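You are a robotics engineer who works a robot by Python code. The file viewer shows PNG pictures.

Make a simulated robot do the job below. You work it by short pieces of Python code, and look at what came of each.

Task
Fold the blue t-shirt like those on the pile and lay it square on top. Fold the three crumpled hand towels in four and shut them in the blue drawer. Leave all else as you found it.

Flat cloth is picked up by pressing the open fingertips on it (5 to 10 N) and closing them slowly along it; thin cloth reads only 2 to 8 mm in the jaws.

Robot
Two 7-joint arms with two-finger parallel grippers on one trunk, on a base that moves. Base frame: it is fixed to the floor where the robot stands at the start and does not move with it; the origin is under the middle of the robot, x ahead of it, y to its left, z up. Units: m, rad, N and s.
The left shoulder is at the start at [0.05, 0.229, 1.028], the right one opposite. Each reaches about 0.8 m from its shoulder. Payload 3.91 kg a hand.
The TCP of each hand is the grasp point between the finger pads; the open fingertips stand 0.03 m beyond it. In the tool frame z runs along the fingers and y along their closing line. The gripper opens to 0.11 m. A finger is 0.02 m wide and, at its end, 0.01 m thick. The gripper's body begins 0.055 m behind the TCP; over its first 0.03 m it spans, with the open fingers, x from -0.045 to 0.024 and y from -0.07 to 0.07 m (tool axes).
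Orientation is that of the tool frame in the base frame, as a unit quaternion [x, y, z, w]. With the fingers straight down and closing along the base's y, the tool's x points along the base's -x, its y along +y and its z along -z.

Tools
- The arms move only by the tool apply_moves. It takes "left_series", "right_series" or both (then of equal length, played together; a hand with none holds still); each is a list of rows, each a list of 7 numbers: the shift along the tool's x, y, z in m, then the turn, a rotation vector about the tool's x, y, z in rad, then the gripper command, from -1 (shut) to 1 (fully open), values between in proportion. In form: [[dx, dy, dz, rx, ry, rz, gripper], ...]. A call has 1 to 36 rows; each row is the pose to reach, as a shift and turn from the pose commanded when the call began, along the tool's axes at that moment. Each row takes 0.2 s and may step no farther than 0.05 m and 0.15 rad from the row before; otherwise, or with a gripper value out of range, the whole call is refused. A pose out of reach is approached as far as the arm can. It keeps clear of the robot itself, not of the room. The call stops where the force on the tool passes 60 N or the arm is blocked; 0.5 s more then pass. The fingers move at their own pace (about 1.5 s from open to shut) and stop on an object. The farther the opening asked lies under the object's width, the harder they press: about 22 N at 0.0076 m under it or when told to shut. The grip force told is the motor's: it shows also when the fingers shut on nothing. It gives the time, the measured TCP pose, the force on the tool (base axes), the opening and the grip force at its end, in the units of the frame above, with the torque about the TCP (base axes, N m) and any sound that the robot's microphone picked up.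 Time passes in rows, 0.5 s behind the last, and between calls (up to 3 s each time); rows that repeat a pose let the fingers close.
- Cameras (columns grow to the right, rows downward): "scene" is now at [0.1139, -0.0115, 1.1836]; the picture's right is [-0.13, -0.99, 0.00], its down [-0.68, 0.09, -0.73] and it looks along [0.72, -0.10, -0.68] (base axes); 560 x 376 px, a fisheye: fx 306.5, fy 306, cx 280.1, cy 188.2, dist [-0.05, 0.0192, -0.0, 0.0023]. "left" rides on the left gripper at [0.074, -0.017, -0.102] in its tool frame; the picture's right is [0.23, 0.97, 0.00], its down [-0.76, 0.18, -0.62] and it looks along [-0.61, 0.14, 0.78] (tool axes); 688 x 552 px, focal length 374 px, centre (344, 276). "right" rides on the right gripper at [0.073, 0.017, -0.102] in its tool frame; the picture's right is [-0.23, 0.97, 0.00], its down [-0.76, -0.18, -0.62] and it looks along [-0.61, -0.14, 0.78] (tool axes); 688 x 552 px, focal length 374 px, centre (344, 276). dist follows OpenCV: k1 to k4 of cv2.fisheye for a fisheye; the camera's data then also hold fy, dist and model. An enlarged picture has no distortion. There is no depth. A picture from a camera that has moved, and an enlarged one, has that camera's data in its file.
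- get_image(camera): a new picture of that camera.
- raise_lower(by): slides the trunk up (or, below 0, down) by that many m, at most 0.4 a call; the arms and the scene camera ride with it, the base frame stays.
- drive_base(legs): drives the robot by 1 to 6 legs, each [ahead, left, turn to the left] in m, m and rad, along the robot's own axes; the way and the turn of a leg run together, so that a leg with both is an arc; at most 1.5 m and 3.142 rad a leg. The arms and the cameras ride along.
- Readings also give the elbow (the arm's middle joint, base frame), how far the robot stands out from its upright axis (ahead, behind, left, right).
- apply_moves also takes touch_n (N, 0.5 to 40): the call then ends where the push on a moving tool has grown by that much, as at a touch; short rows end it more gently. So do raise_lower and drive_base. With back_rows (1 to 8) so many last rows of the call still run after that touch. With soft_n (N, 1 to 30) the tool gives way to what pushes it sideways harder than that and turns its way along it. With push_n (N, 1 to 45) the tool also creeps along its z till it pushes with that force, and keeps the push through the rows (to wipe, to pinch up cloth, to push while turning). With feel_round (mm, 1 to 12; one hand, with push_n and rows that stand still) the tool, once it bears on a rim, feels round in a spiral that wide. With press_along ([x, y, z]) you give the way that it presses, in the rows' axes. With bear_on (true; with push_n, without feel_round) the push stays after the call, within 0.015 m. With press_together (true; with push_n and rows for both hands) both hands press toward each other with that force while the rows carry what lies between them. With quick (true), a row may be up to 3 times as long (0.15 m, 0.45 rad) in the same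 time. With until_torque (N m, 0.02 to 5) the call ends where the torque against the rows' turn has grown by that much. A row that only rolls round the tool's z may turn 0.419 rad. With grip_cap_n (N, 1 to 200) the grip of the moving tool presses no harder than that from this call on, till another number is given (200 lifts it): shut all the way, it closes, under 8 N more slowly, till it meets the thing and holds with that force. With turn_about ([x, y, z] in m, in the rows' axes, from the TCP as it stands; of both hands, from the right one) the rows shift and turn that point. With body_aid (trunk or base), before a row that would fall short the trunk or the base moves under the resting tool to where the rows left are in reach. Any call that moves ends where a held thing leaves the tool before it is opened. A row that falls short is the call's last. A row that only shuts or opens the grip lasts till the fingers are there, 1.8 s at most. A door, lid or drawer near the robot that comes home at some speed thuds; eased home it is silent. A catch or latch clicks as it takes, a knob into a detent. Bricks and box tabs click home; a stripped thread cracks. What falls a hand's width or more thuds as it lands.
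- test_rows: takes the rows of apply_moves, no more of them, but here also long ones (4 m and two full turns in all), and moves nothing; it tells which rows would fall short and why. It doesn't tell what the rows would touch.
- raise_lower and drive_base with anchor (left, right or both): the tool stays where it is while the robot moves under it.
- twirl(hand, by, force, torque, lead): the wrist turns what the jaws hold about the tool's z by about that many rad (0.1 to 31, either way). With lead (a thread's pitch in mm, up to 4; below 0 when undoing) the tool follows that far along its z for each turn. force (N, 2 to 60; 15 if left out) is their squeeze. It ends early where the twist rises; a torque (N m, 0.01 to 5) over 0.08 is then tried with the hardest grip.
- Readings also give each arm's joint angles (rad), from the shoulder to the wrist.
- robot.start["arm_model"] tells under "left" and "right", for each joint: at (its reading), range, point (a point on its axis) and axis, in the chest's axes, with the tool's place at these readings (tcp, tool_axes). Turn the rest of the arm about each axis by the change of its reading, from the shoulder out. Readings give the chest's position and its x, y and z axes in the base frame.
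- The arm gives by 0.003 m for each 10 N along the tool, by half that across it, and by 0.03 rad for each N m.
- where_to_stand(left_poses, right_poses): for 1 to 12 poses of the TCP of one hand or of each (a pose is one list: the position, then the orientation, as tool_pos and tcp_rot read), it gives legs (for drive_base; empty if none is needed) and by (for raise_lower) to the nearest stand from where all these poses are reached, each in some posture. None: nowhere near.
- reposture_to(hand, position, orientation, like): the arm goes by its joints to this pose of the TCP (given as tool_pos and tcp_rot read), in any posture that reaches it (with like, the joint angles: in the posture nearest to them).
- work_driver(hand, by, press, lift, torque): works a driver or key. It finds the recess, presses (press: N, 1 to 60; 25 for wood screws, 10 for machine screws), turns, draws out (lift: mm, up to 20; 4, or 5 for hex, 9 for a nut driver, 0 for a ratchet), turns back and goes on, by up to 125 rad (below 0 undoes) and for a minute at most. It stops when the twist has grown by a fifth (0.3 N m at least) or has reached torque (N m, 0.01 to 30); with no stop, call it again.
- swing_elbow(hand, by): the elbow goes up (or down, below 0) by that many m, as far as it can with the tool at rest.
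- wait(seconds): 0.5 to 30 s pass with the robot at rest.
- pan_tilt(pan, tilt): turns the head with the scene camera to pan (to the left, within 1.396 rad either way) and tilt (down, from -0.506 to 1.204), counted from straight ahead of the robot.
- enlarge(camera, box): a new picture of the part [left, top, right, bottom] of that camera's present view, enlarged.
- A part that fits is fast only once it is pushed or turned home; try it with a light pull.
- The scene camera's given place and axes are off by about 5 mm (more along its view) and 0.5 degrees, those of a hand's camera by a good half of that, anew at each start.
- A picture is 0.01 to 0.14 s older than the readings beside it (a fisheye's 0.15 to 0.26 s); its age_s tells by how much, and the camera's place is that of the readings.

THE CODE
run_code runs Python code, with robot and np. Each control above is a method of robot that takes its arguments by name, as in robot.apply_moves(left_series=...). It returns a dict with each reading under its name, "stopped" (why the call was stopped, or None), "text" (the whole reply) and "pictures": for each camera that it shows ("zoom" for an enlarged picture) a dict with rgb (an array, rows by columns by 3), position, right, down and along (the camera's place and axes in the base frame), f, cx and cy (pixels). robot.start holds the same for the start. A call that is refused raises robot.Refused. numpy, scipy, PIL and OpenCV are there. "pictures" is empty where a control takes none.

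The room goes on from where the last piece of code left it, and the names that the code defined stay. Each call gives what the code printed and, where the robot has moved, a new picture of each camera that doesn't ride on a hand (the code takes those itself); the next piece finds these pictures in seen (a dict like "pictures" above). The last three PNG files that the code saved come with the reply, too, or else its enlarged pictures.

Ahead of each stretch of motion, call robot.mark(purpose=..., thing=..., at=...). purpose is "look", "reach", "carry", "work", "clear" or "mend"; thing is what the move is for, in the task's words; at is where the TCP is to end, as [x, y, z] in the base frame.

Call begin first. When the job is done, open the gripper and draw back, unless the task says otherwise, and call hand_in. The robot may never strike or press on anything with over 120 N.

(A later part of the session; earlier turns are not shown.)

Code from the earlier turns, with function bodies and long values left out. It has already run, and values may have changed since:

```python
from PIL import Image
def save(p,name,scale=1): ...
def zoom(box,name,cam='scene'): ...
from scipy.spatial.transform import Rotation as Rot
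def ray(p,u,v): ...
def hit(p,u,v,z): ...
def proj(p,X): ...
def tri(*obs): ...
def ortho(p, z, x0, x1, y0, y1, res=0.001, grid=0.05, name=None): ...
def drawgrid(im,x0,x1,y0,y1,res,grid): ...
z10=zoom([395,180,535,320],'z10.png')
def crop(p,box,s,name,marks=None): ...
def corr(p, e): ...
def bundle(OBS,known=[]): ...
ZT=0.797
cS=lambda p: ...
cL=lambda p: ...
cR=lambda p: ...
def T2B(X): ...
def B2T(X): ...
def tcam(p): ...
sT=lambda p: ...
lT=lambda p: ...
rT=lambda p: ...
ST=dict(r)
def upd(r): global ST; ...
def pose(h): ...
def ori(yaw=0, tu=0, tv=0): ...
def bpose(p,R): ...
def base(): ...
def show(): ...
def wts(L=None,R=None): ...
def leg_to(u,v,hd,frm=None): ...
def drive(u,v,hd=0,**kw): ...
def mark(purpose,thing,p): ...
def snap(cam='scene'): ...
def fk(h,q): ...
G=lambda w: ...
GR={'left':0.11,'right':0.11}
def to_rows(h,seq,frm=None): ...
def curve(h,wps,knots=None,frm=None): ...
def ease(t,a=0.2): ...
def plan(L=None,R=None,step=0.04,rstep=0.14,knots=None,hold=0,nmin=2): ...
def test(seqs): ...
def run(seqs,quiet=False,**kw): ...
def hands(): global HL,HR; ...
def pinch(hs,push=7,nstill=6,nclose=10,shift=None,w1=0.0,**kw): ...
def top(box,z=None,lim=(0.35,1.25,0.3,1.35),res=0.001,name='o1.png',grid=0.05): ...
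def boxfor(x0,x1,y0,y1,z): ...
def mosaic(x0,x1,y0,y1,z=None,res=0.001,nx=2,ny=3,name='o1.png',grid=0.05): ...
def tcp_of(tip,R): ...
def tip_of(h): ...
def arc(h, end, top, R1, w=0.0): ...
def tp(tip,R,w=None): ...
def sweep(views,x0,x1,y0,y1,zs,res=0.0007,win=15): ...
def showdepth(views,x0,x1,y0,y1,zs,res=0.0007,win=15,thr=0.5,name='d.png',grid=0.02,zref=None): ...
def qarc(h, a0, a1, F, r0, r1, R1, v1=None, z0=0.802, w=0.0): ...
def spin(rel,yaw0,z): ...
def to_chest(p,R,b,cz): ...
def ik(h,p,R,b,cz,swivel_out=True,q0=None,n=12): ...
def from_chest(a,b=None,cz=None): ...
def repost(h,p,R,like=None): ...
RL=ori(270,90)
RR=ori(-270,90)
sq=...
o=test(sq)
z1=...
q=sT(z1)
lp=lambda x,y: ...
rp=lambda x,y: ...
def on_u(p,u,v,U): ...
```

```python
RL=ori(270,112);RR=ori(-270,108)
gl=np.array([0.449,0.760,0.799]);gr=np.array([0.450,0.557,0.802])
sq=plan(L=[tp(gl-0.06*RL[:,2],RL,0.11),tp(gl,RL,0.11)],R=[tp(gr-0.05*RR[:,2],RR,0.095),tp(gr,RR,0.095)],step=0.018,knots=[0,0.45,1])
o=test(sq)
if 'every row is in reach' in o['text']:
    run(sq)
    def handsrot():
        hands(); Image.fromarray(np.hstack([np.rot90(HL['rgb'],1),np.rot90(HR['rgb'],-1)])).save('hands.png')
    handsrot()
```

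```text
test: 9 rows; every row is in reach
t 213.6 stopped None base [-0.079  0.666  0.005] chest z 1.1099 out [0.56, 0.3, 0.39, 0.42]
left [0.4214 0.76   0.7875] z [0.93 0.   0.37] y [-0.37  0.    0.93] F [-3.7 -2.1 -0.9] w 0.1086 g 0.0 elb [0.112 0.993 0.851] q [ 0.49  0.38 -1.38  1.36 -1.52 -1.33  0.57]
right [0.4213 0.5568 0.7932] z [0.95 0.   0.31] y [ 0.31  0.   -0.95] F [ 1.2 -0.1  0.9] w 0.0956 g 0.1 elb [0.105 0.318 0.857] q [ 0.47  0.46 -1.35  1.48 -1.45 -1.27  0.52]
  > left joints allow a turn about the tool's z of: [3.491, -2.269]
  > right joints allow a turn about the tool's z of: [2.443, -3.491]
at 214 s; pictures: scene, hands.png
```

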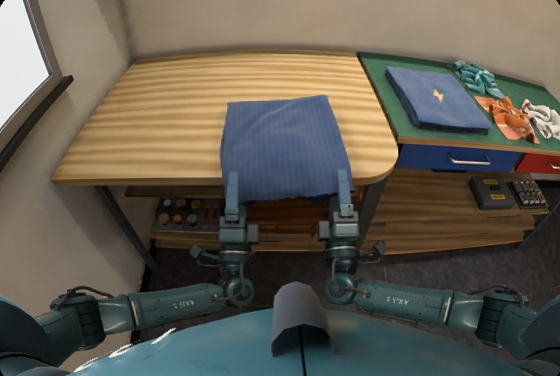

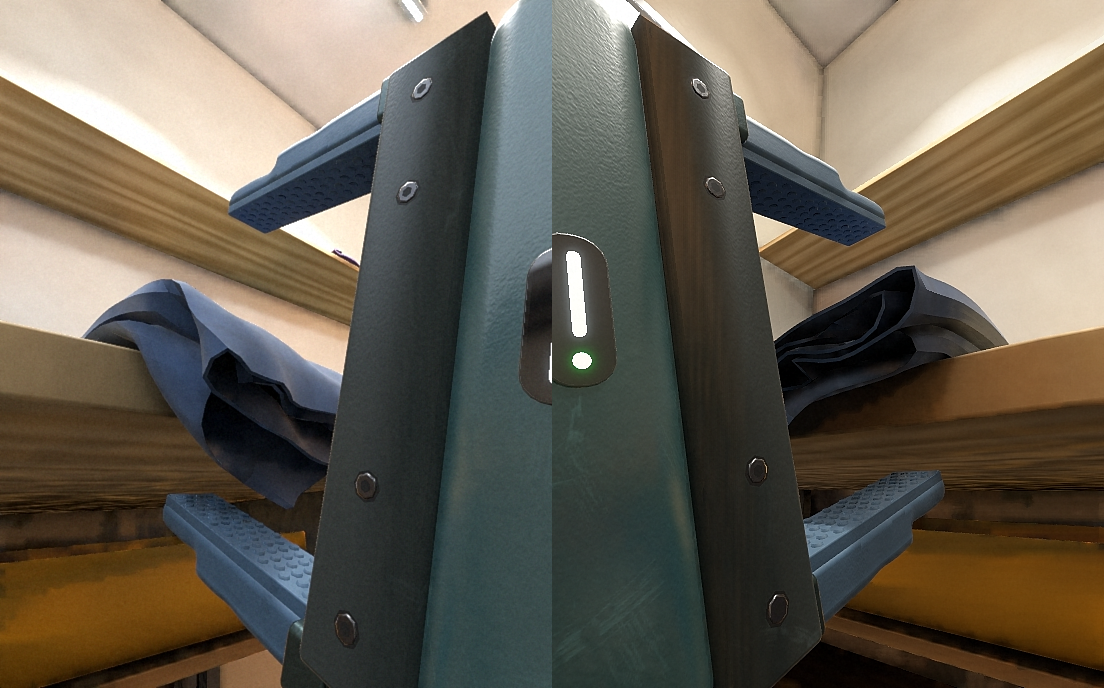

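```python
mark('work','blue t-shirt',[0.421,0.76,0.788])
s={h:[(*pose(h),w) for w in np.linspace(GR[h],0,11)[1:]]+[(*pose(h),0.0)]*2 for h in('left','right')}
run(s); handsrot(); z1=zoom([205,140,375,250],'z1.png')
```

```text
t 218.6 stopped None base [-0.079  0.666  0.005] chest z 1.1099 out [0.54, 0.3, 0.39, 0.42]
left [0.4211 0.7602 0.7876] z [0.93 0.   0.37] y [-0.37  0.    0.93] F [-3.9 -2.2 -0.7] w 0.0078 g 17.0 elb [0.112 0.993 0.851] q [ 0.49  0.38 -1.38  1.36 -1.52 -1.33  0.57]
right [0.4213 0.5565 0.7929] z [0.95 0.   0.31] y [ 0.31  0.   -0.95] F [1.2 0.1 0.8] w 0.0071 g 19.0 elb [0.105 0.318 0.857] q [ 0.47  0.46 -1.35  1.48 -1.45 -1.27  0.52]
  > left joints allow a turn about the tool's z of: [3.491, -2.269]
  > right joints allow a turn about the tool's z of: [2.443, -3.491]
z1.png (560, 560, 3) {'position': array([0.197 , 0.6372, 1.2574]), 'right': array([-0.2491, -0.9685,  0.    ]), 'down': array([-0.7271,  0.187 , -0.6606]), 'along': array([ 0.6398, -0.1645, -0.7507]), 'f': 962.0, 'cx': 245.2, 'cy': 256.8, 'age_s': 0.224}
at 219 s; pictures: scene, hands.png, z1.png
```

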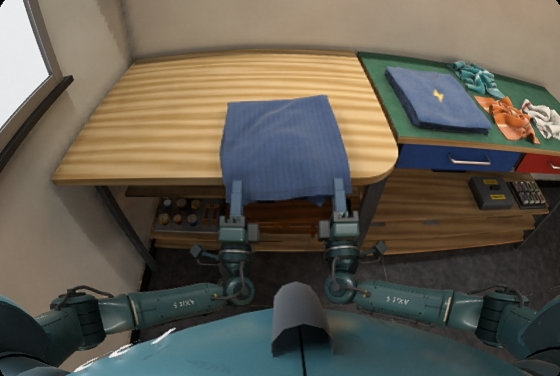

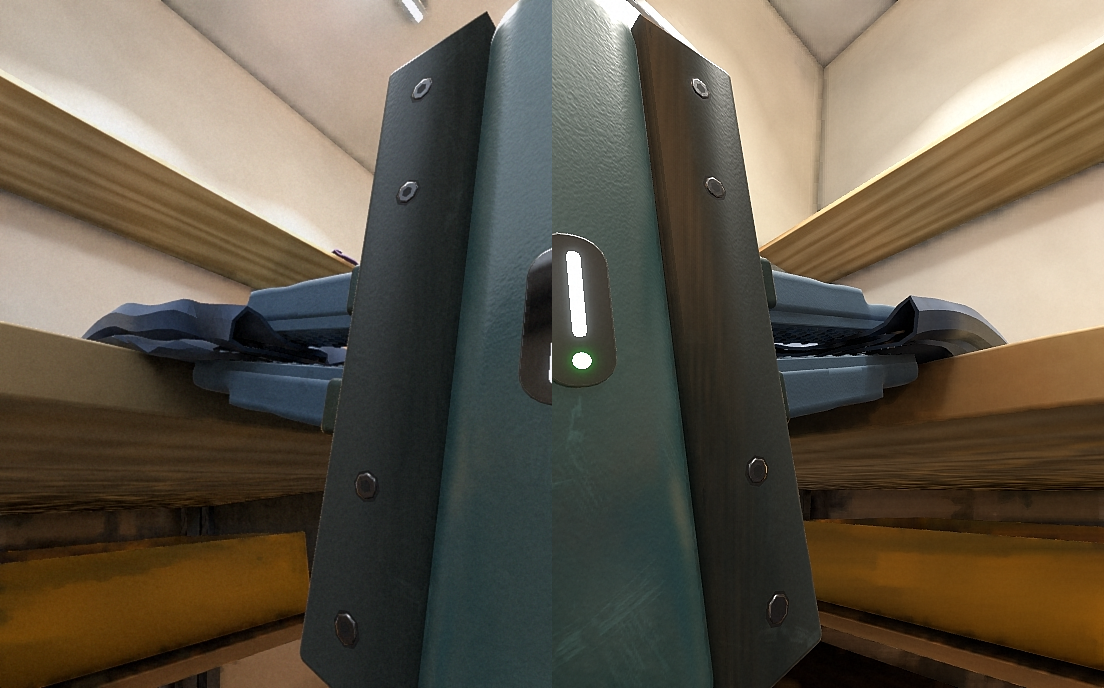

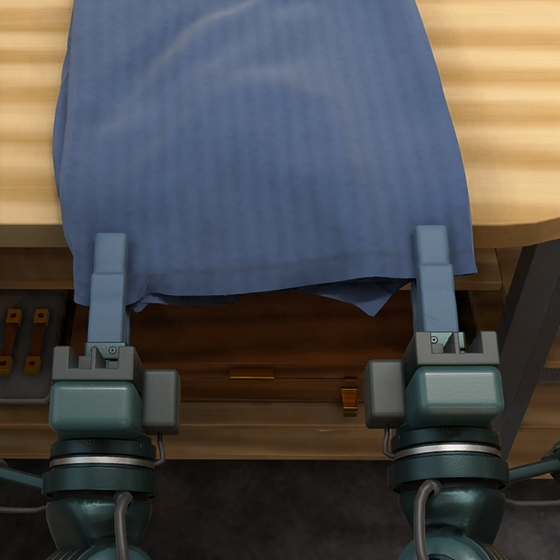

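```python
def grips(O,tu,sk=-6,half=0.1015,yaw=0):
    Rp=Rot.from_euler('z',yaw,degrees=True).as_matrix()@Rot.from_rotvec([0,-np.radians(tu-90),0]).as_matrix()@Rot.from_euler('z',sk,degrees=True).as_matrix()
    return (np.array(O)+Rp@[0,half,0],Rp@ori(270,90)),(np.array(O)-Rp@[0,half,0],Rp@ori(-270,90))
def both(pts,w=0.0,**kw):
    L=[];R=[]
    for a in pts:
        l,r_=grips(*a); L.append(tp(*l,w)); R.append(tp(*r_,w))
    return plan(L=L,R=R,**kw)
mark('carry','blue t-shirt',[0.54,0.76,1.19])
sq=both([([0.445,0.6585,0.84],95,-3),([0.465,0.66,0.97],62,-6),([0.52,0.66,1.09],38,-6),([0.545,0.66,1.18],25,-6)],step=0.028)
o=test(sq)
if 'every row is in reach' in o['text']:
    run(sq); hands(); z1=zoom([170,20,390,200],'z1.png')
```

```text
test: 25 rows; every row is in reach
t 224.1 stopped None base [-0.079  0.666  0.005] chest z 1.1094 out [0.64, 0.3, 0.33, 0.32]
left [0.5357 0.7637 1.1974] z [ 0.42 -0.1  -0.9 ] y [ 0.91 -0.    0.43] F [-1.5 -1.1 -0.7] w 0.0077 g 16.5 elb [0.273 0.919 1.172] q [ 1.73  0.12 -0.77  0.94  0.94 -1.9  -0.99]
right [0.5281 0.5621 1.2165] z [ 0.42 -0.11 -0.9 ] y [-0.91  0.   -0.42] F [ 0.1 -0.3 -0.5] w 0.0071 g 18.7 elb [0.266 0.427 1.207] q [ 1.85  0.09 -0.96  0.86  0.95 -1.96 -0.97]
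  > left joints allow a turn about the tool's z of: [2.094, -4.014]
  > right joints allow a turn about the tool's z of: [4.014, -2.094]
z1.png (560, 560, 3) {'position': array([0.1971, 0.6371, 1.2569]), 'right': array([-0.2491, -0.9685,  0.    ]), 'down': array([-0.7272,  0.187 , -0.6605]), 'along': array([ 0.6397, -0.1645, -0.7508]), 'f': 648.1, 'cx': 280.1, 'cy': 481.0, 'age_s': 0.21}
at 225 s; pictures: scene, hands.png, z1.png
```

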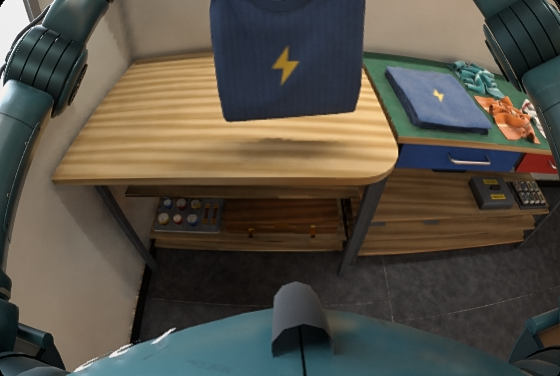

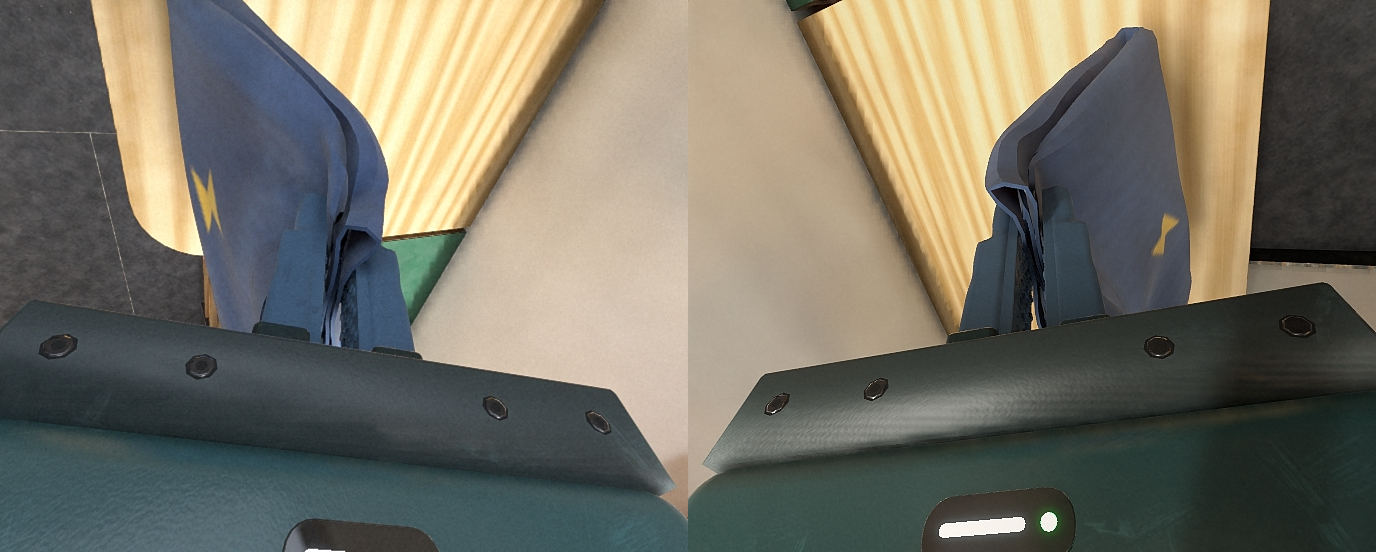

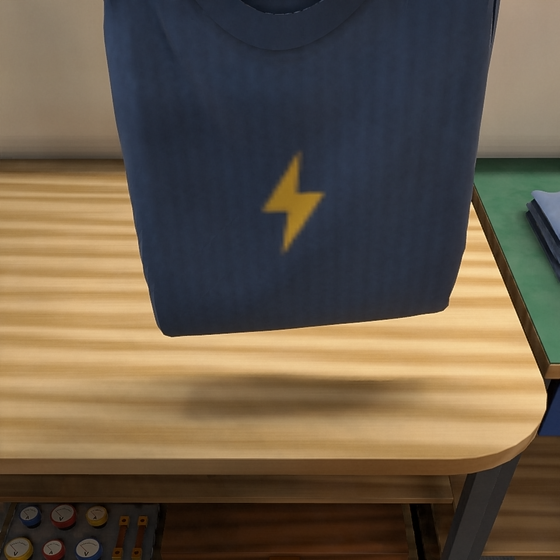

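```python
q=sT(z1)
print('R bottom',tri((q,446,309),(HR,446,28)))
for U in(0.54,0.555,0.57): print(U,on_u(q,162,335,U),on_u(q,448,308,U),on_u(q,293,203,U))
print('bolt',tri((q,293,203),(HL,206,200),(HR,478,234)))
print('shelf',tri((HL,0,0),(HR,0,0)) if 0 else '')
zp=zoom([375,50,505,145],'z2.png');qp=sT(zp)
```

```text
R bottom (array([0.5679, 0.5161, 0.8975]), [0.0006, 0.0006])
0.54 [0.54   0.788  0.8875] [0.54   0.5218 0.917 ] [0.54   0.6644 1.015 ]
0.555 [0.555  0.7915 0.8767] [0.555  0.5175 0.907 ] [0.555  0.6643 1.0079]
0.57 [0.57   0.7949 0.8659] [0.57   0.5131 0.8971] [0.57   0.6641 1.0008]
bolt (array([0.5259, 0.6648, 1.0202]), [0.0013, 0.0012, 0.0011])
shelf 
z2.png (560, 560, 3) {'position': array([0.1971, 0.6371, 1.2569]), 'right': array([-0.2491, -0.9685,  0.    ]), 'down': array([-0.7272,  0.187 , -0.6605]), 'along': array([ 0.6397, -0.1645, -0.7508]), 'f': 781.0, 'cx': -253.1, 'cy': 587.7, 'age_s': 0.201}
at 225 s; pictures: z2.png
```

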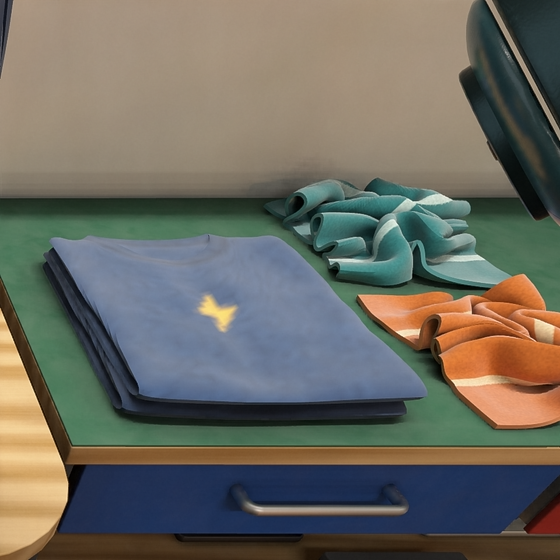

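```python
upd(robot.raise_lower(by=0.13,anchor='both'))
z2=zoom([170,40,390,220],'z1.png');q2=sT(z2)
l,r_=grips([0.925,0.178,0.86],-30,-4)
wts([tp(*l)[:2]],[tp(*r_)[:2]])
l,r_=grips([0.925,0.178,0.86],-15,-4)
wts([tp(*l)[:2]],[tp(*r_)[:2]])
for n,a,b in(('nr',(qp,427,397),(sT(z10),291,390)),('fr',(qp,279,237),(sT(z10),429,236)),('fl',(qp,50,238),(sT(z10),191,104)),('nl',(qp,140,396),(sT(z10),50,201)),('bolt',(qp,217,312),(sT(z10),228,220))):
    print(n,tri(a,b))
```

```text
z1.png (560, 560, 3) {'position': array([0.1972, 0.6371, 1.3882]), 'right': array([-0.2491, -0.9685,  0.    ]), 'down': array([-0.7273,  0.187 , -0.6604]), 'along': array([ 0.6396, -0.1645, -0.7509]), 'f': 669.2, 'cx': 280.0, 'cy': 432.0, 'age_s': 0.23}
legs: None
by: None -> stand [-0.079  0.666  0.005]
legs: None
by: None -> stand [-0.079  0.666  0.005]
nr (array([0.6477, 0.0416, 0.8248]), [0.0007, 0.0007])
fr (array([0.9597, 0.0452, 0.8329]), [0.0009, 0.0009])
fl (array([0.9558, 0.3173, 0.8323]), [0.0028, 0.0028])
nl (array([0.6441, 0.3105, 0.8278]), [0.0015, 0.0015])
bolt (array([0.7964, 0.1799, 0.8277]), [0.001, 0.001])
at 228 s; pictures: scene, z1.png
```

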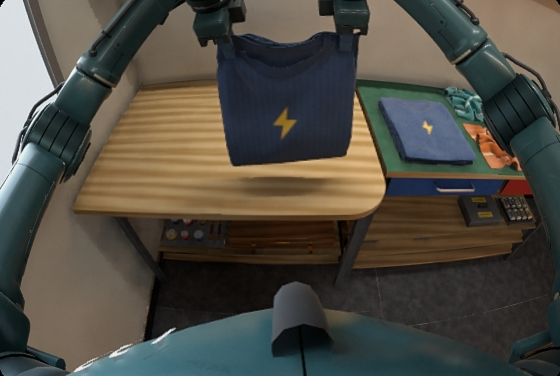

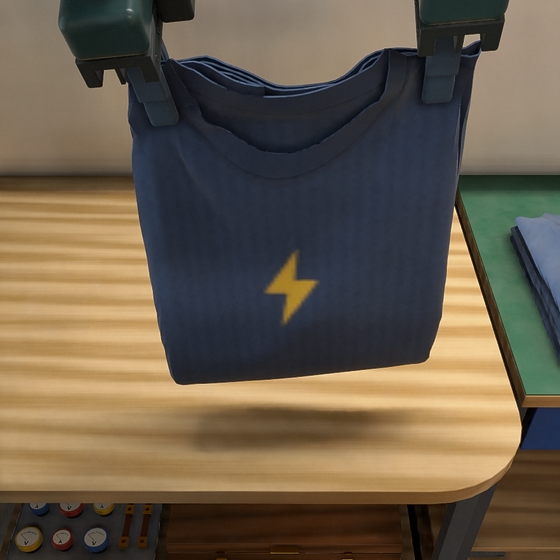

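```python
print('L bottom',tri((q,162,335),(q2,177,384)),'R bottom',tri((q,446,309),(q2,428,362),(HR,446,28)))
show()
for U,tu in((0.75,0),(0.85,0),(0.92,0),(0.92,15),(0.85,-15),(0.8,-30)):
    l,r_=grips([U,0.178,0.86],tu,-4); print(U,tu,end=' ')
    wts([tp(*l)[:2]],[tp(*r_)[:2]])
```

```text
L bottom (array([0.5346, 0.7861, 0.8916]), [0.0007, 0.0007]) R bottom (array([0.5679, 0.516 , 0.8956]), [0.0017, 0.0021, 0.0011])
t 227.9 stopped None base [-0.079  0.666  0.005] chest z 1.2406 out [0.65, 0.3, 0.36, 0.36]
left [0.5363 0.764  1.1963] z [ 0.43 -0.1  -0.9 ] y [ 0.9  -0.    0.43] F [-1.4 -1.1 -0.6] w 0.0077 g 17.4 elb [0.272 0.957 1.204] q [ 1.4   0.24 -0.82  1.27  0.89 -1.78 -0.87]
right [0.5285 0.5625 1.2152] z [ 0.42 -0.11 -0.9 ] y [-0.91  0.   -0.42] F [ 0.7 -0.2 -0.7] w 0.0071 g 18.4 elb [0.277 0.382 1.242] q [ 1.54  0.23 -1.    1.24  0.9  -1.88 -0.79]
0.75 0 legs: [[0.375, -0.375, 0.0]]
by: -0.1 -> stand [0.298 0.293 0.005]
0.85 0 legs: [[0.375, -0.45, 0.0]]
by: -0.1 -> stand [0.298 0.218 0.005]
0.92 0 legs: None
by: None -> stand [-0.079  0.666  0.005]
0.92 15 legs: [[0.375, -0.45, 0.0]]
by: -0.2 -> stand [0.298 0.218 0.005]
0.85 -15 legs: [[0.375, -0.45, 0.0]]
by: -0.2 -> stand [0.298 0.218 0.005]
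0.8 -30 legs: [[0.375, -0.45, 0.0]]
by: -0.2 -> stand [0.298 0.218 0.005]
at 228 s; pictures: scene
```

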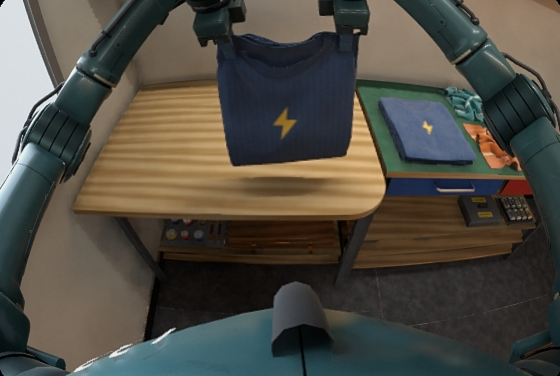

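```python
mark('carry','blue t-shirt',[0.63,0.28,1.2])
HALF=0.1035
sq=both([([0.31,0.668,1.18],8,-5,HALF)],step=0.03)
o=test(sq)
if 'every row is in reach' in o['text']:
    run(sq,quiet=True)
    drive(0.225,0.178,0)
    hands(); z1=zoom([150,100,410,330],'z1.png')
    for U,tu in((0.925,0),(0.925,-10),(0.925,-20)):
        l,r_=grips([U,0.18,0.86],tu,-5); print(U,tu,end=' ')
        wts([tp(*l)[:2]],[tp(*r_)[:2]])
```

```text
test: 10 rows; every row is in reach
t 235.8 stopped None base [0.218 0.178 0.008] chest z 1.2401 out [0.44, 0.3, 0.47, 0.43]
left [0.6038 0.2866 1.2025] z [ 0.13 -0.09 -0.99] y [0.99 0.   0.13] F [-0.9 -0.3 -0.6] w 0.0076 g 17.3 elb [0.517 0.581 1.292] q [ 1.75  0.66 -1.26  2.01  1.77 -1.77 -0.19]
right [0.6032 0.079  1.2195] z [ 0.14 -0.09 -0.99] y [-0.99 -0.   -0.14] F [ 0.1 -0.2 -0.4] w 0.007 g 18.9 elb [ 0.521 -0.195  1.355] q [ 2.    0.55 -1.49  1.93  1.87 -1.78 -0.15]
z1.png (560, 560, 3) {'position': array([0.3625, 0.0885, 1.3878]), 'right': array([-2.448e-01, -9.696e-01, -1.000e-04]), 'down': array([-0.728 ,  0.1838, -0.6605]), 'along': array([ 0.6404, -0.1616, -0.7508]), 'f': 558.1, 'cx': 280.0, 'cy': 216.4, 'age_s': 0.218}
0.925 0 legs: None
by: None -> stand [0.218 0.178 0.008]
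0.925 -10 legs: None
by: None -> stand [0.218 0.178 0.008]
0.925 -20 legs: None
by: None -> stand [0.218 0.178 0.008]
at 236 s; pictures: scene, hands.png, z1.png
```

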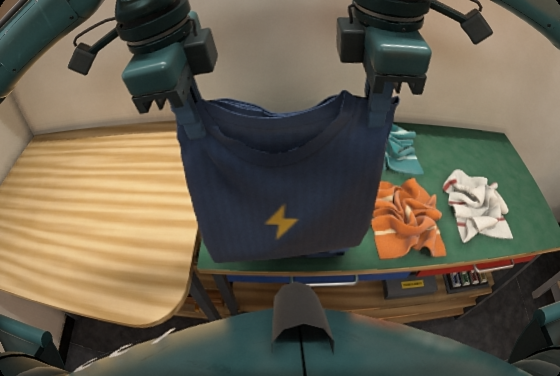

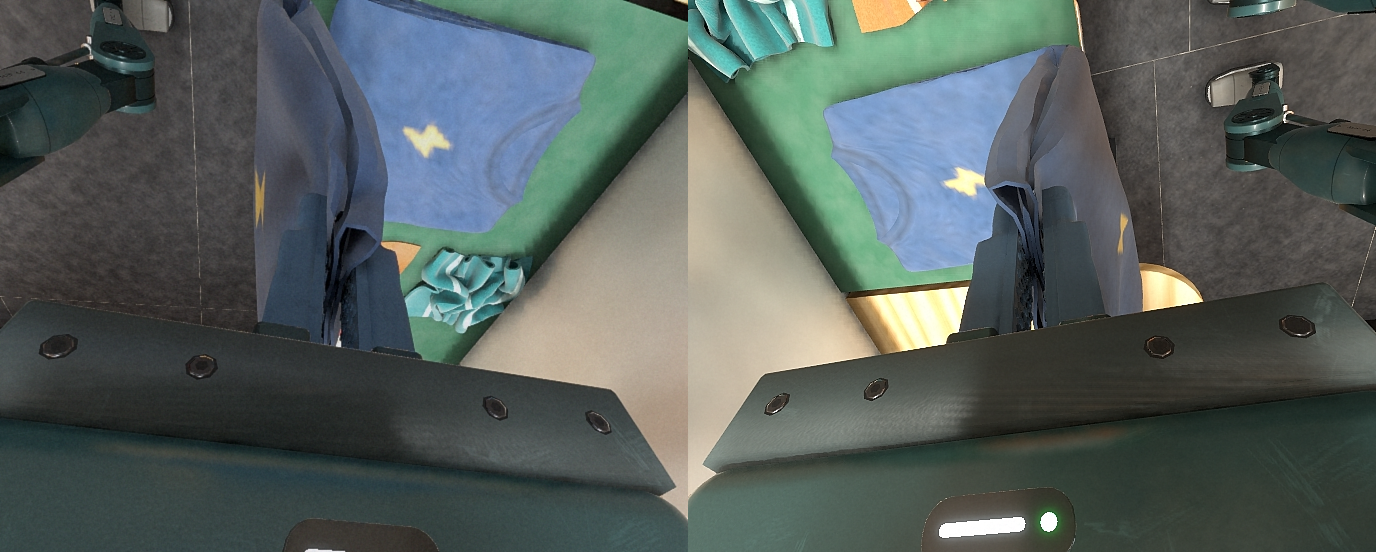

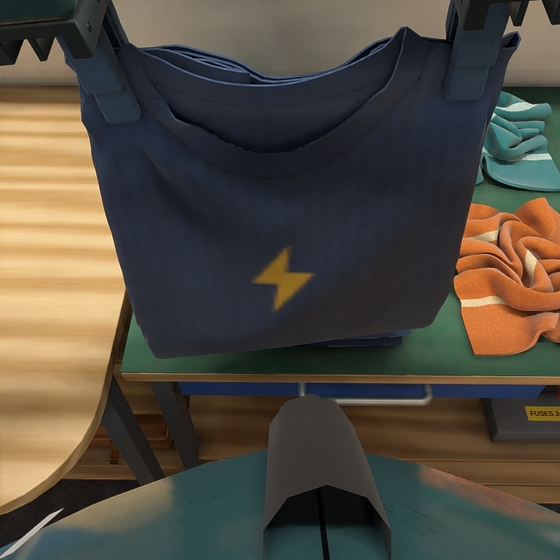

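```python
q=sT(z1)
print('L bottom',tri((q,156,356),(HL,291,8)),'R bottom',tri((q,431,325),(HR,365,48)))
print('pile fl',tri((HL,596,53),(HR,221,270)),'fr',tri((HL,483,231),(HR,135,107)),'bolt',tri((HL,427,141),(HR,279,181)))
a=ortho(HL,0.83,0.55,1.05,-0.02,0.40,res=0.0008,grid=0.05);b=ortho(HR,0.83,0.55,1.05,-0.02,0.40,res=0.0008,grid=0.05)
Image.fromarray(np.hstack([a,b])).save('o1.png')
```

```text
L bottom (array([0.5926, 0.3063, 0.8804]), [0.0055, 0.0055]) R bottom (array([0.6238, 0.0355, 0.8875]), [0.0033, 0.0033])
pile fl (array([0.9659, 0.3234, 0.8091]), [0.0065, 0.0065]) fr (array([0.9674, 0.04  , 0.8094]), [0.0008, 0.0008]) bolt (array([0.7974, 0.1794, 0.8134]), [0.0043, 0.0043])
at 236 s; pictures: o1.png
```

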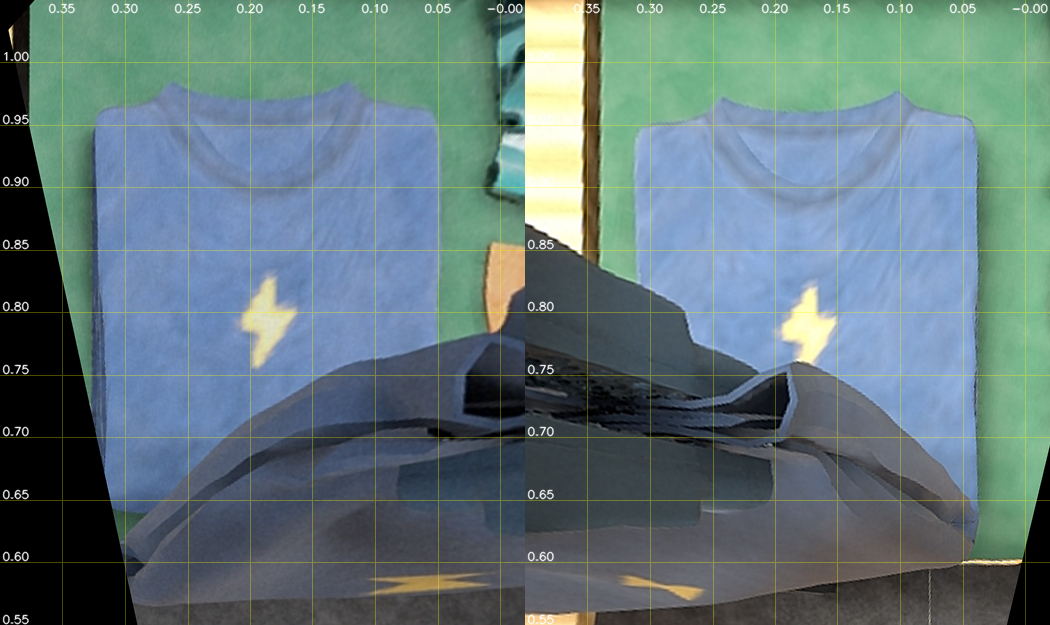

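```python
mark('carry','blue t-shirt',[0.92,0.285,0.87])
def to(tu,yaw,sk=-5):
    l,r_=grips([0,0,0],tu,sk,HALF,yaw); return l[1],r_[1]
W=[([0.638,0.291,1.107],[0.616,0.085,1.125],4,-6),([0.690,0.290,1.096],[0.676,0.084,1.114],0,-4),([0.76,0.288,1.023],[0.76,0.082,1.041],-5,0)]
s1=plan(L=[tp(W[0][0],to(*W[0][2:])[0],0)],R=[tp(W[0][1],to(*W[0][2:])[1],0)],step=0.016)
def plan_after(s,L,R,**kw):
    cs={}
    for h,w in(('left',L),('right',R)):
        if w is None: continue
        g=GR[h]; GR[h]=s[h][-1][2]; cs[h]=curve(h,w,kw.get('knots'),frm=s[h][-1][:2]); GR[h]=g
    kw.pop('knots',None)
    s2=plan(L=cs.get('left'),R=cs.get('right'),**kw); return {h:s[h]+s2[h] for h in s2}
sq=plan_after(s1,[tp(w[0],to(*w[2:])[0],0) for w in W[1:]],[tp(w[1],to(*w[2:])[1],0) for w in W[1:]],step=0.018)
o=test(sq)
if 'every row is in reach' in o['text']:
    run(sq); hands(); z1=zoom([180,130,380,300],'z1.png')
```

```text
test: 20 rows; every row is in reach
t 240.4 stopped None base [0.218 0.178 0.008] chest z 1.2403 out [0.61, 0.3, 0.4, 0.36]
left [0.7628 0.2902 1.0525] z [-0.08 -0.09 -0.99] y [ 1.    0.   -0.08] F [-0.8  0.2 -0.7] w 0.0076 g 16.7 elb [0.558 0.511 1.22 ] q [ 1.49  0.4  -1.44  1.24  1.59 -1.64 -0.74]
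right [0.7632 0.0839 1.0704] z [-0.08 -0.08 -0.99] y [-1.    0.    0.08] F [ 0.   0.2 -0.7] w 0.007 g 18.8 elb [ 0.572 -0.119  1.268] q [ 1.67  0.29 -1.68  1.17  1.7  -1.65 -0.69]
  > left joints allow a turn about the tool's z of: [2.094, -3.665]
  > right joints allow a turn about the tool's z of: [3.665, -2.269]
z1.png (560, 560, 3) {'position': array([0.3625, 0.0884, 1.3879]), 'right': array([-0.2447, -0.9696,  0.    ]), 'down': array([-0.728 ,  0.1837, -0.6605]), 'along': array([ 0.6405, -0.1617, -0.7508]), 'f': 778.5, 'cx': 280.1, 'cy': 201.3, 'age_s': 0.23}
at 241 s; pictures: scene, hands.png, z1.png
```

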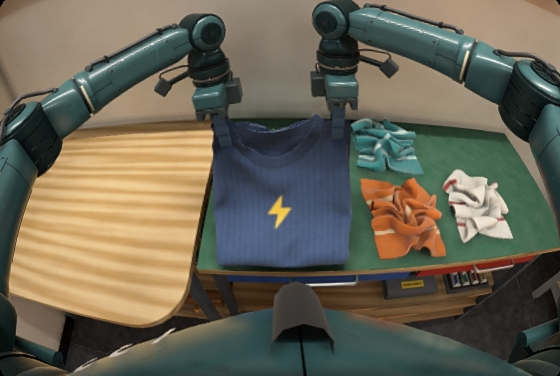

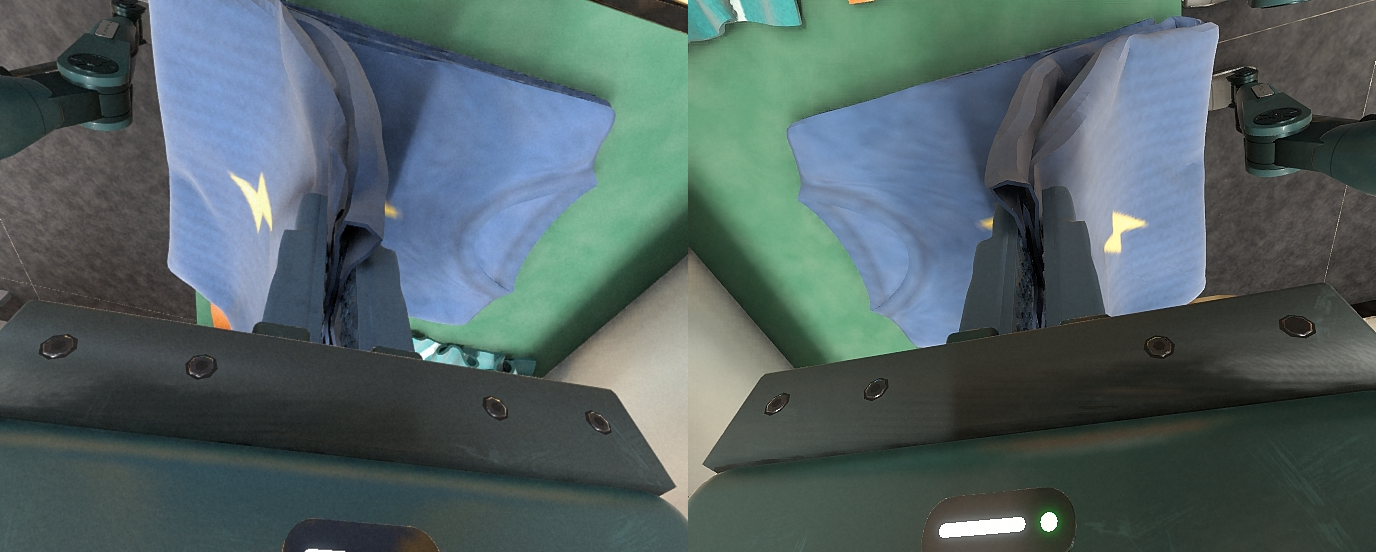

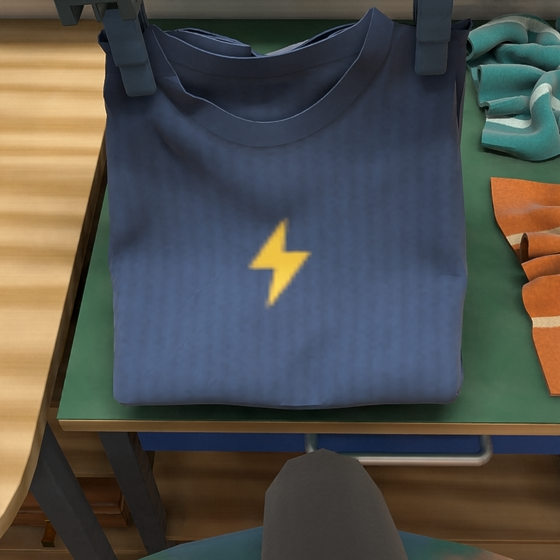

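```python
q=sT(z1)
print('R',tri((q,458,397),(HR,530,26),(HL,168,267)),'L',tri((q,116,399),(HR,516,297)))
for z in(0.825,0.84): print(hit(q,116,402,z).round(3),hit(q,290,407,z).round(3),hit(q,457,401,z).round(3))
drive(0.325,0.178,0,anchor='both')
if not ST['stopped']:
    upd(robot.raise_lower(by=-0.14,anchor='both')); show()
```

```text
R (array([0.6025, 0.0547, 0.8547]), [0.0011, 0.0012, 0.0014]) L (array([0.6045, 0.3133, 0.8494]), [0.0029, 0.0029])
[0.612 0.316 0.825] [0.609 0.179 0.825] [0.615 0.048 0.825]
[0.605 0.313 0.84 ] [0.602 0.179 0.84 ] [0.608 0.052 0.84 ]
t 245.5 stopped None base [0.325 0.179 0.005] chest z 1.2411 out [0.5, 0.3, 0.46, 0.41]
left [0.7634 0.2909 1.0525] z [-0.08 -0.09 -0.99] y [ 1.    0.   -0.08] F [-0.7  0.2 -0.8] w 0.0076 g 17.6 elb [0.636 0.572 1.214] q [ 1.46  0.63 -1.43  1.78  1.61 -1.62 -0.41]
right [0.7634 0.0857 1.0708] z [-0.09 -0.08 -0.99] y [-1.    0.    0.09] F [ 0.4 -0.1 -0.6] w 0.007 g 18.1 elb [ 0.66  -0.173  1.273] q [ 1.69  0.47 -1.66  1.7   1.73 -1.63 -0.35]
t 248.3 stopped None base [0.325 0.179 0.005] chest z 1.1026 out [0.5, 0.3, 0.45, 0.4]
left [0.7635 0.291  1.0529] z [-0.09 -0.09 -0.99] y [ 1.    0.01 -0.09] F [-0.5  0.1 -0.8] w 0.0076 g 16.9 elb [0.645 0.556 1.14 ] q [ 1.69  0.57 -1.28  1.68  1.83 -1.86 -0.38]
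right [0.764  0.086  1.0717] z [-0.09 -0.08 -0.99] y [-1.    0.    0.09] F [ 0.2  0.1 -0.7] w 0.007 g 18.3 elb [ 0.65  -0.162  1.199] q [ 1.9   0.43 -1.52  1.57  1.93 -1.87 -0.38]
at 248 s; pictures: scene
```

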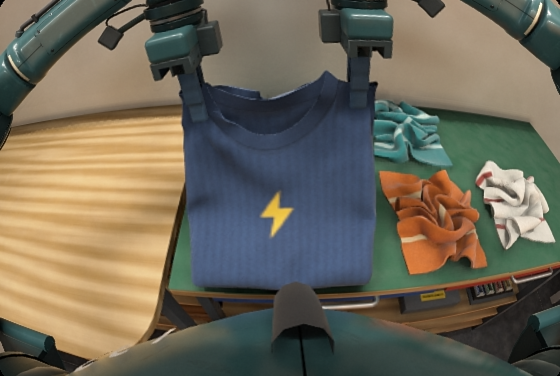

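```python
tl,tr=tip_of('left'),tip_of('right');Rl,Rr=pose('left')[1],pose('right')[1]
sq=plan(L=[tp(tl+[0.05,-0.003,0.004],Rl,0)],R=[tp(tr+[0.05,-0.003,0.004],Rr,0)],step=0.012)
o=test(sq)
if 'every row is in reach' in o['text']:
    run(sq); hands(); z1=zoom([170,150,390,320],'z1.png')
```

```text
test: 6 rows; every row is in reach
t 250.3 stopped None base [0.325 0.179 0.007] chest z 1.1019 out [0.56, 0.3, 0.42, 0.38]
left [0.8135 0.2886 1.0565] z [-0.09 -0.09 -0.99] y [ 1.    0.01 -0.09] F [-0.7  0.1 -0.8] w 0.0076 g 17.3 elb [0.654 0.533 1.156] q [ 1.75  0.48 -1.38  1.43  1.82 -1.84 -0.55]
right [0.8136 0.0832 1.0745] z [-0.09 -0.08 -0.99] y [-1.    0.    0.09] F [-0.2 -0.1 -0.5] w 0.007 g 18.7 elb [ 0.651 -0.138  1.218] q [ 1.98  0.34 -1.68  1.32  1.96 -1.82 -0.58]
  > left joints allow a turn about the tool's z of: [2.443, -3.665]
  > right joints allow a turn about the tool's z of: [3.84, -2.443]
z1.png (560, 560, 3) {'position': array([0.4661, 0.0612, 1.2492]), 'right': array([-0.2513, -0.9679,  0.    ]), 'down': array([-0.7267,  0.1887, -0.6606]), 'along': array([ 0.6394, -0.166 , -0.7508]), 'f': 684.2, 'cx': 280.1, 'cy': 157.1, 'age_s': 0.223}
at 251 s; pictures: scene, hands.png, z1.png
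```

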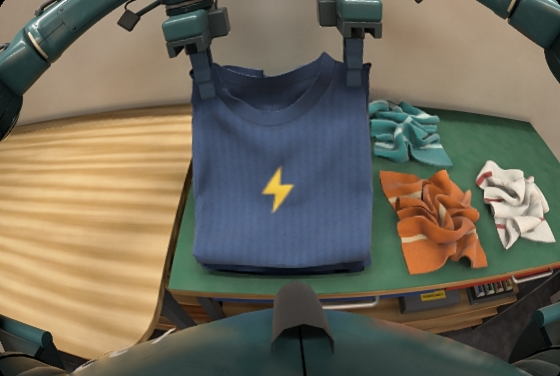

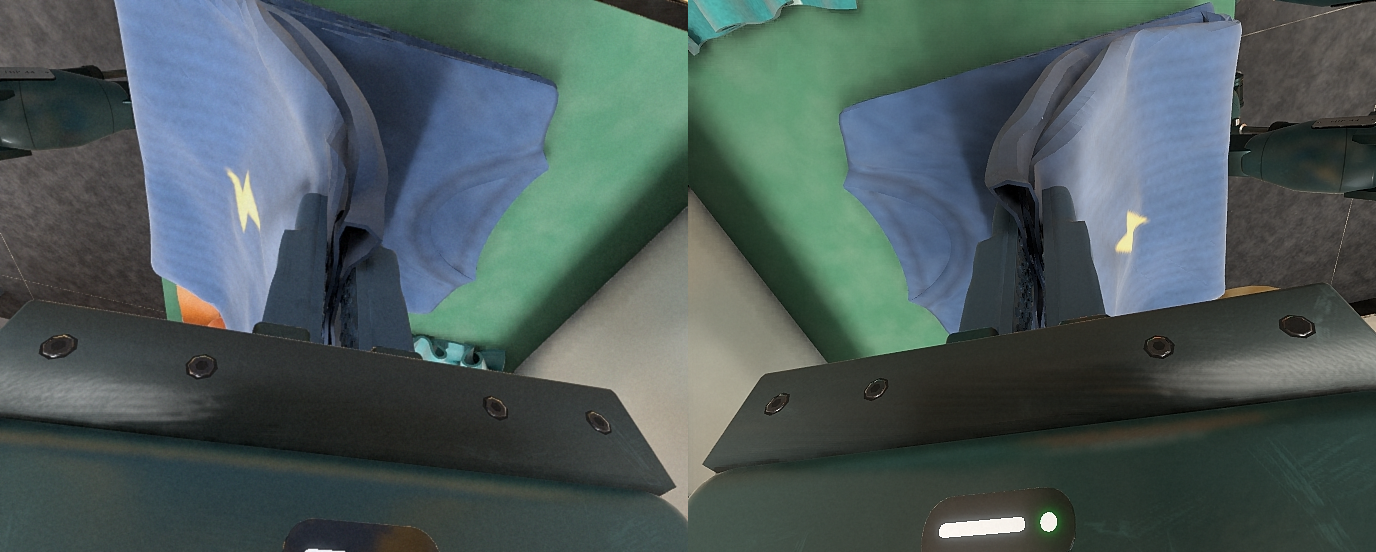

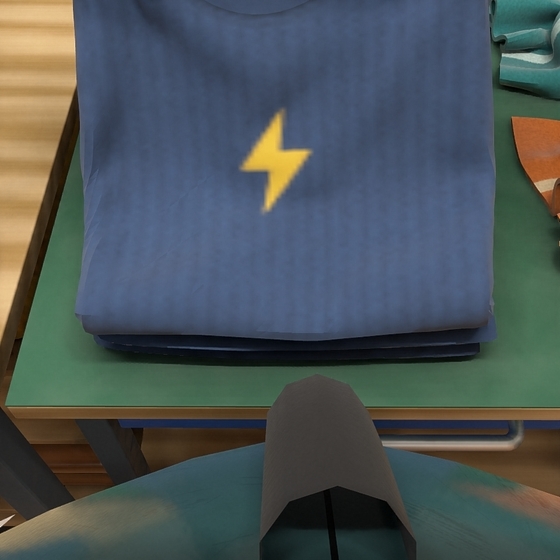

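```python
q=sT(z1)
print('R',tri((q,487,327),(HR,551,22),(HL,153,270)),'L',tri((q,84,328),(HR,535,296)))
print('pile nr',hit(q,497,339,0.825).round(3),'pile bottom',hit(q,300,362,0.8).round(3))
for z in(0.84,0.85): print(hit(q,84,330,z).round(3),hit(q,290,334,z).round(3),hit(q,487,328,z).round(3))
def fin(tu):
    RL_,RR_=to(tu,3)
    return plan(L=[tp([0.865,0.287,0.955],to(tu/2-3,1)[0],0),tp([0.912,0.284,0.862],RL_,0)],R=[tp([0.873,0.080,0.966],to(tu/2-3,1)[1],0),tp([0.928,0.077,0.862],RR_,0)],step=0.02)
for tu in(-15,-10,-6): print(tu); o=test(fin(tu))
```

```text
R (array([0.6374, 0.0536, 0.8635]), [0.0032, 0.0009, 0.0037]) L (array([0.6364, 0.3082, 0.8627]), [0.0034, 0.0034])
pile nr [0.646 0.039 0.825] pile bottom [0.641 0.17  0.8  ]
[0.644 0.312 0.84 ] [0.642 0.177 0.84 ] [0.646 0.049 0.84 ]
[0.639 0.309 0.85 ] [0.637 0.177 0.85 ] [0.641 0.052 0.85 ]
-15
test: 14 rows; right hand would fall short: row 12, 13, 14 (row 12: joint 4 at its end (1 is at the shoulder); short by 0.014 m and 0.017 rad; no clear posture reaches the last pose from here; it does with the base 0.1 m ahead and 0.0 to the left; it does with the tool turned by [-0.087, -0.506, 0.035] rad about the base axes; with body_aid the robot looks for a place from which the rows are in reach)
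-10
test: 14 rows; every row is in reach
-6
test: 14 rows; every row is in reach
at 255 s; pictures: scene
```

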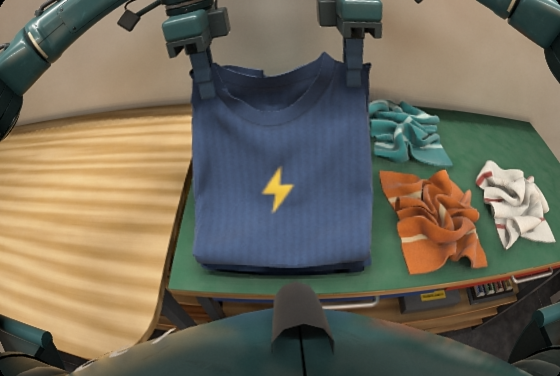

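```python
run(fin(-10)); hands(); z1=zoom([170,110,390,300],'z1.png')
```

```text
t 261.3 stopped None base [0.325 0.179 0.005] chest z 1.1023 out [0.69, 0.3, 0.33, 0.3]
left [0.9173 0.286  0.8921] z [-0.16 -0.1  -0.98] y [ 0.98  0.05 -0.17] F [-0.3  0.   1.2] w 0.0077 g 16.8 elb [0.683 0.445 1.082] q [ 1.5   0.19 -1.49  0.75  1.65 -1.65 -0.95]
right [0.9328 0.08   0.8919] z [-0.17 -0.09 -0.98] y [-0.98 -0.05  0.17] F [ 0.1 -0.2  0.3] w 0.0071 g 17.8 elb [ 0.683 -0.003  1.097] q [ 1.57 -0.09 -1.8   0.32  1.77 -1.69 -1.23]
  > left joints allow a turn about the tool's z of: [1.92, -4.014]
  > right joints allow a turn about the tool's z of: [4.189, -1.745]
z1.png (560, 560, 3) {'position': array([0.4659, 0.0612, 1.25  ]), 'right': array([-0.2513, -0.9679,  0.    ]), 'down': array([-0.7265,  0.1887, -0.6607]), 'along': array([ 0.6395, -0.166 , -0.7506]), 'f': 700.6, 'cx': 280.0, 'cy': 234.1, 'age_s': 0.204}
at 262 s; pictures: scene, hands.png, z1.png
```

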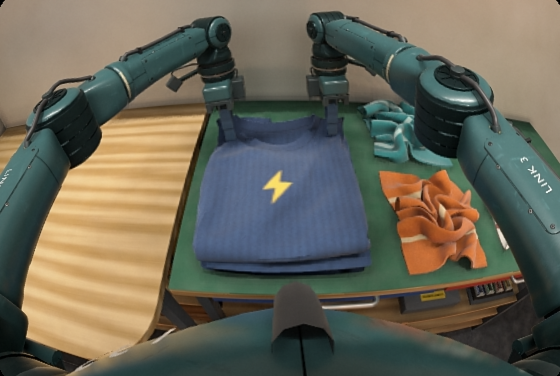

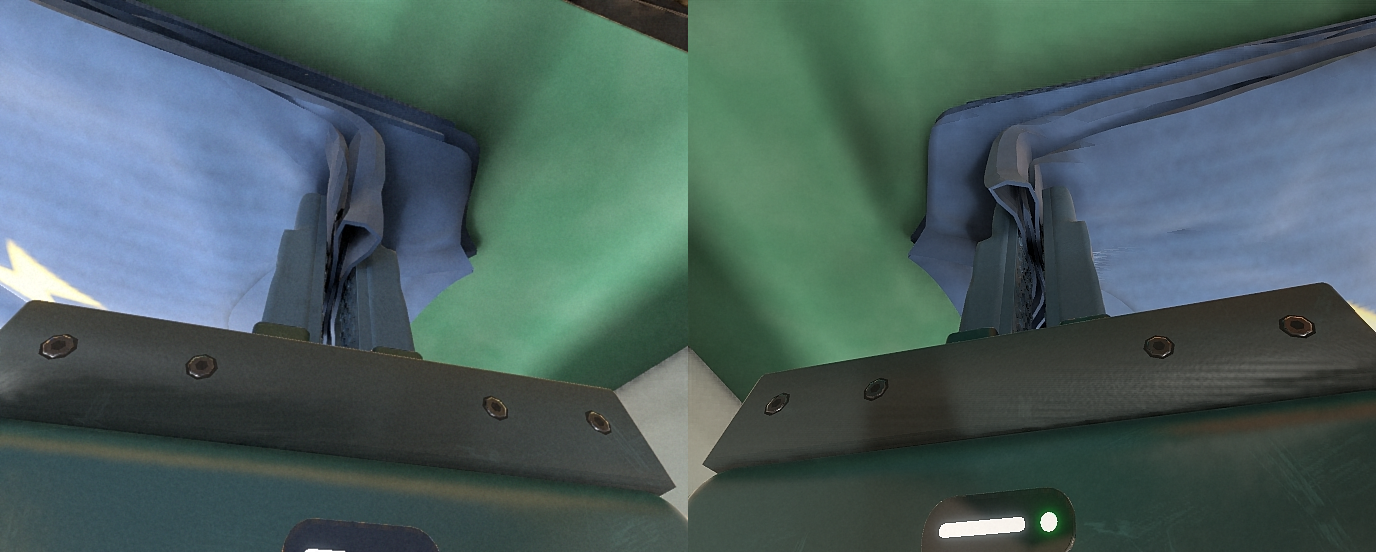

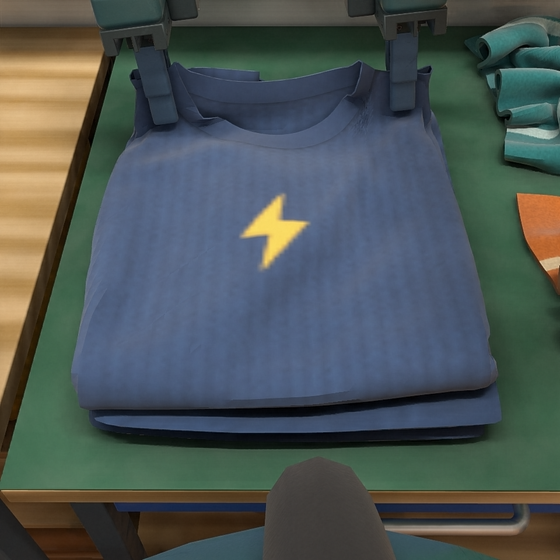

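```python
mark('clear','blue t-shirt',[0.95,0.29,0.98])
a=to(-3,3);b=to(10,2);c=to(14,0,0)
sq=plan(L=[tp([0.935,0.285,0.868],a[0],0.05),tp([0.975,0.285,0.878],b[0],0.05),tp([0.975,0.295,0.96],c[0],0.05)],
        R=[tp([0.95,0.078,0.868],a[1],0.05),tp([0.985,0.078,0.878],b[1],0.05),tp([0.975,0.065,0.96],c[1],0.05)],step=0.02,knots=[0,0.35,0.62,1],nmin=12)
o=test(sq)
if 'every row is in reach' in o['text']:
    run(sq); hands(); z1=zoom([170,110,390,300],'z1.png')
```

```text
test: 17 rows; every row is in reach
t 266.0 stopped None base [0.325 0.179 0.007] chest z 1.101 out [0.69, 0.3, 0.35, 0.35]
left [0.9675 0.2948 0.9886] z [ 0.24 -0.   -0.97] y [0.97 0.   0.24] F [-0.9 -0.2 -0.3] w 0.05 g 0.1 elb [0.678 0.467 1.137] q [ 1.69  0.26 -1.54  0.94  1.48 -1.5  -0.89]
right [0.9678 0.0647 0.9891] z [ 0.24 -0.   -0.97] y [-0.97 -0.   -0.24] F [ 0.1 -0.1  0. ] w 0.0503 g 0.2 elb [ 0.675 -0.106  1.166] q [ 1.8   0.24 -1.78  0.93  1.69 -1.39 -0.89]
  > left joints allow a turn about the tool's z of: [2.094, -3.84]
  > right joints allow a turn about the tool's z of: [3.84, -2.094]
z1.png (560, 560, 3) {'position': array([0.466 , 0.0613, 1.2485]), 'right': array([-0.2513, -0.9679,  0.    ]), 'down': array([-0.7266,  0.1886, -0.6606]), 'along': array([ 0.6394, -0.166 , -0.7507]), 'f': 700.6, 'cx': 280.0, 'cy': 234.1, 'age_s': 0.204}
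at 266 s; pictures: scene, hands.png, z1.png
```

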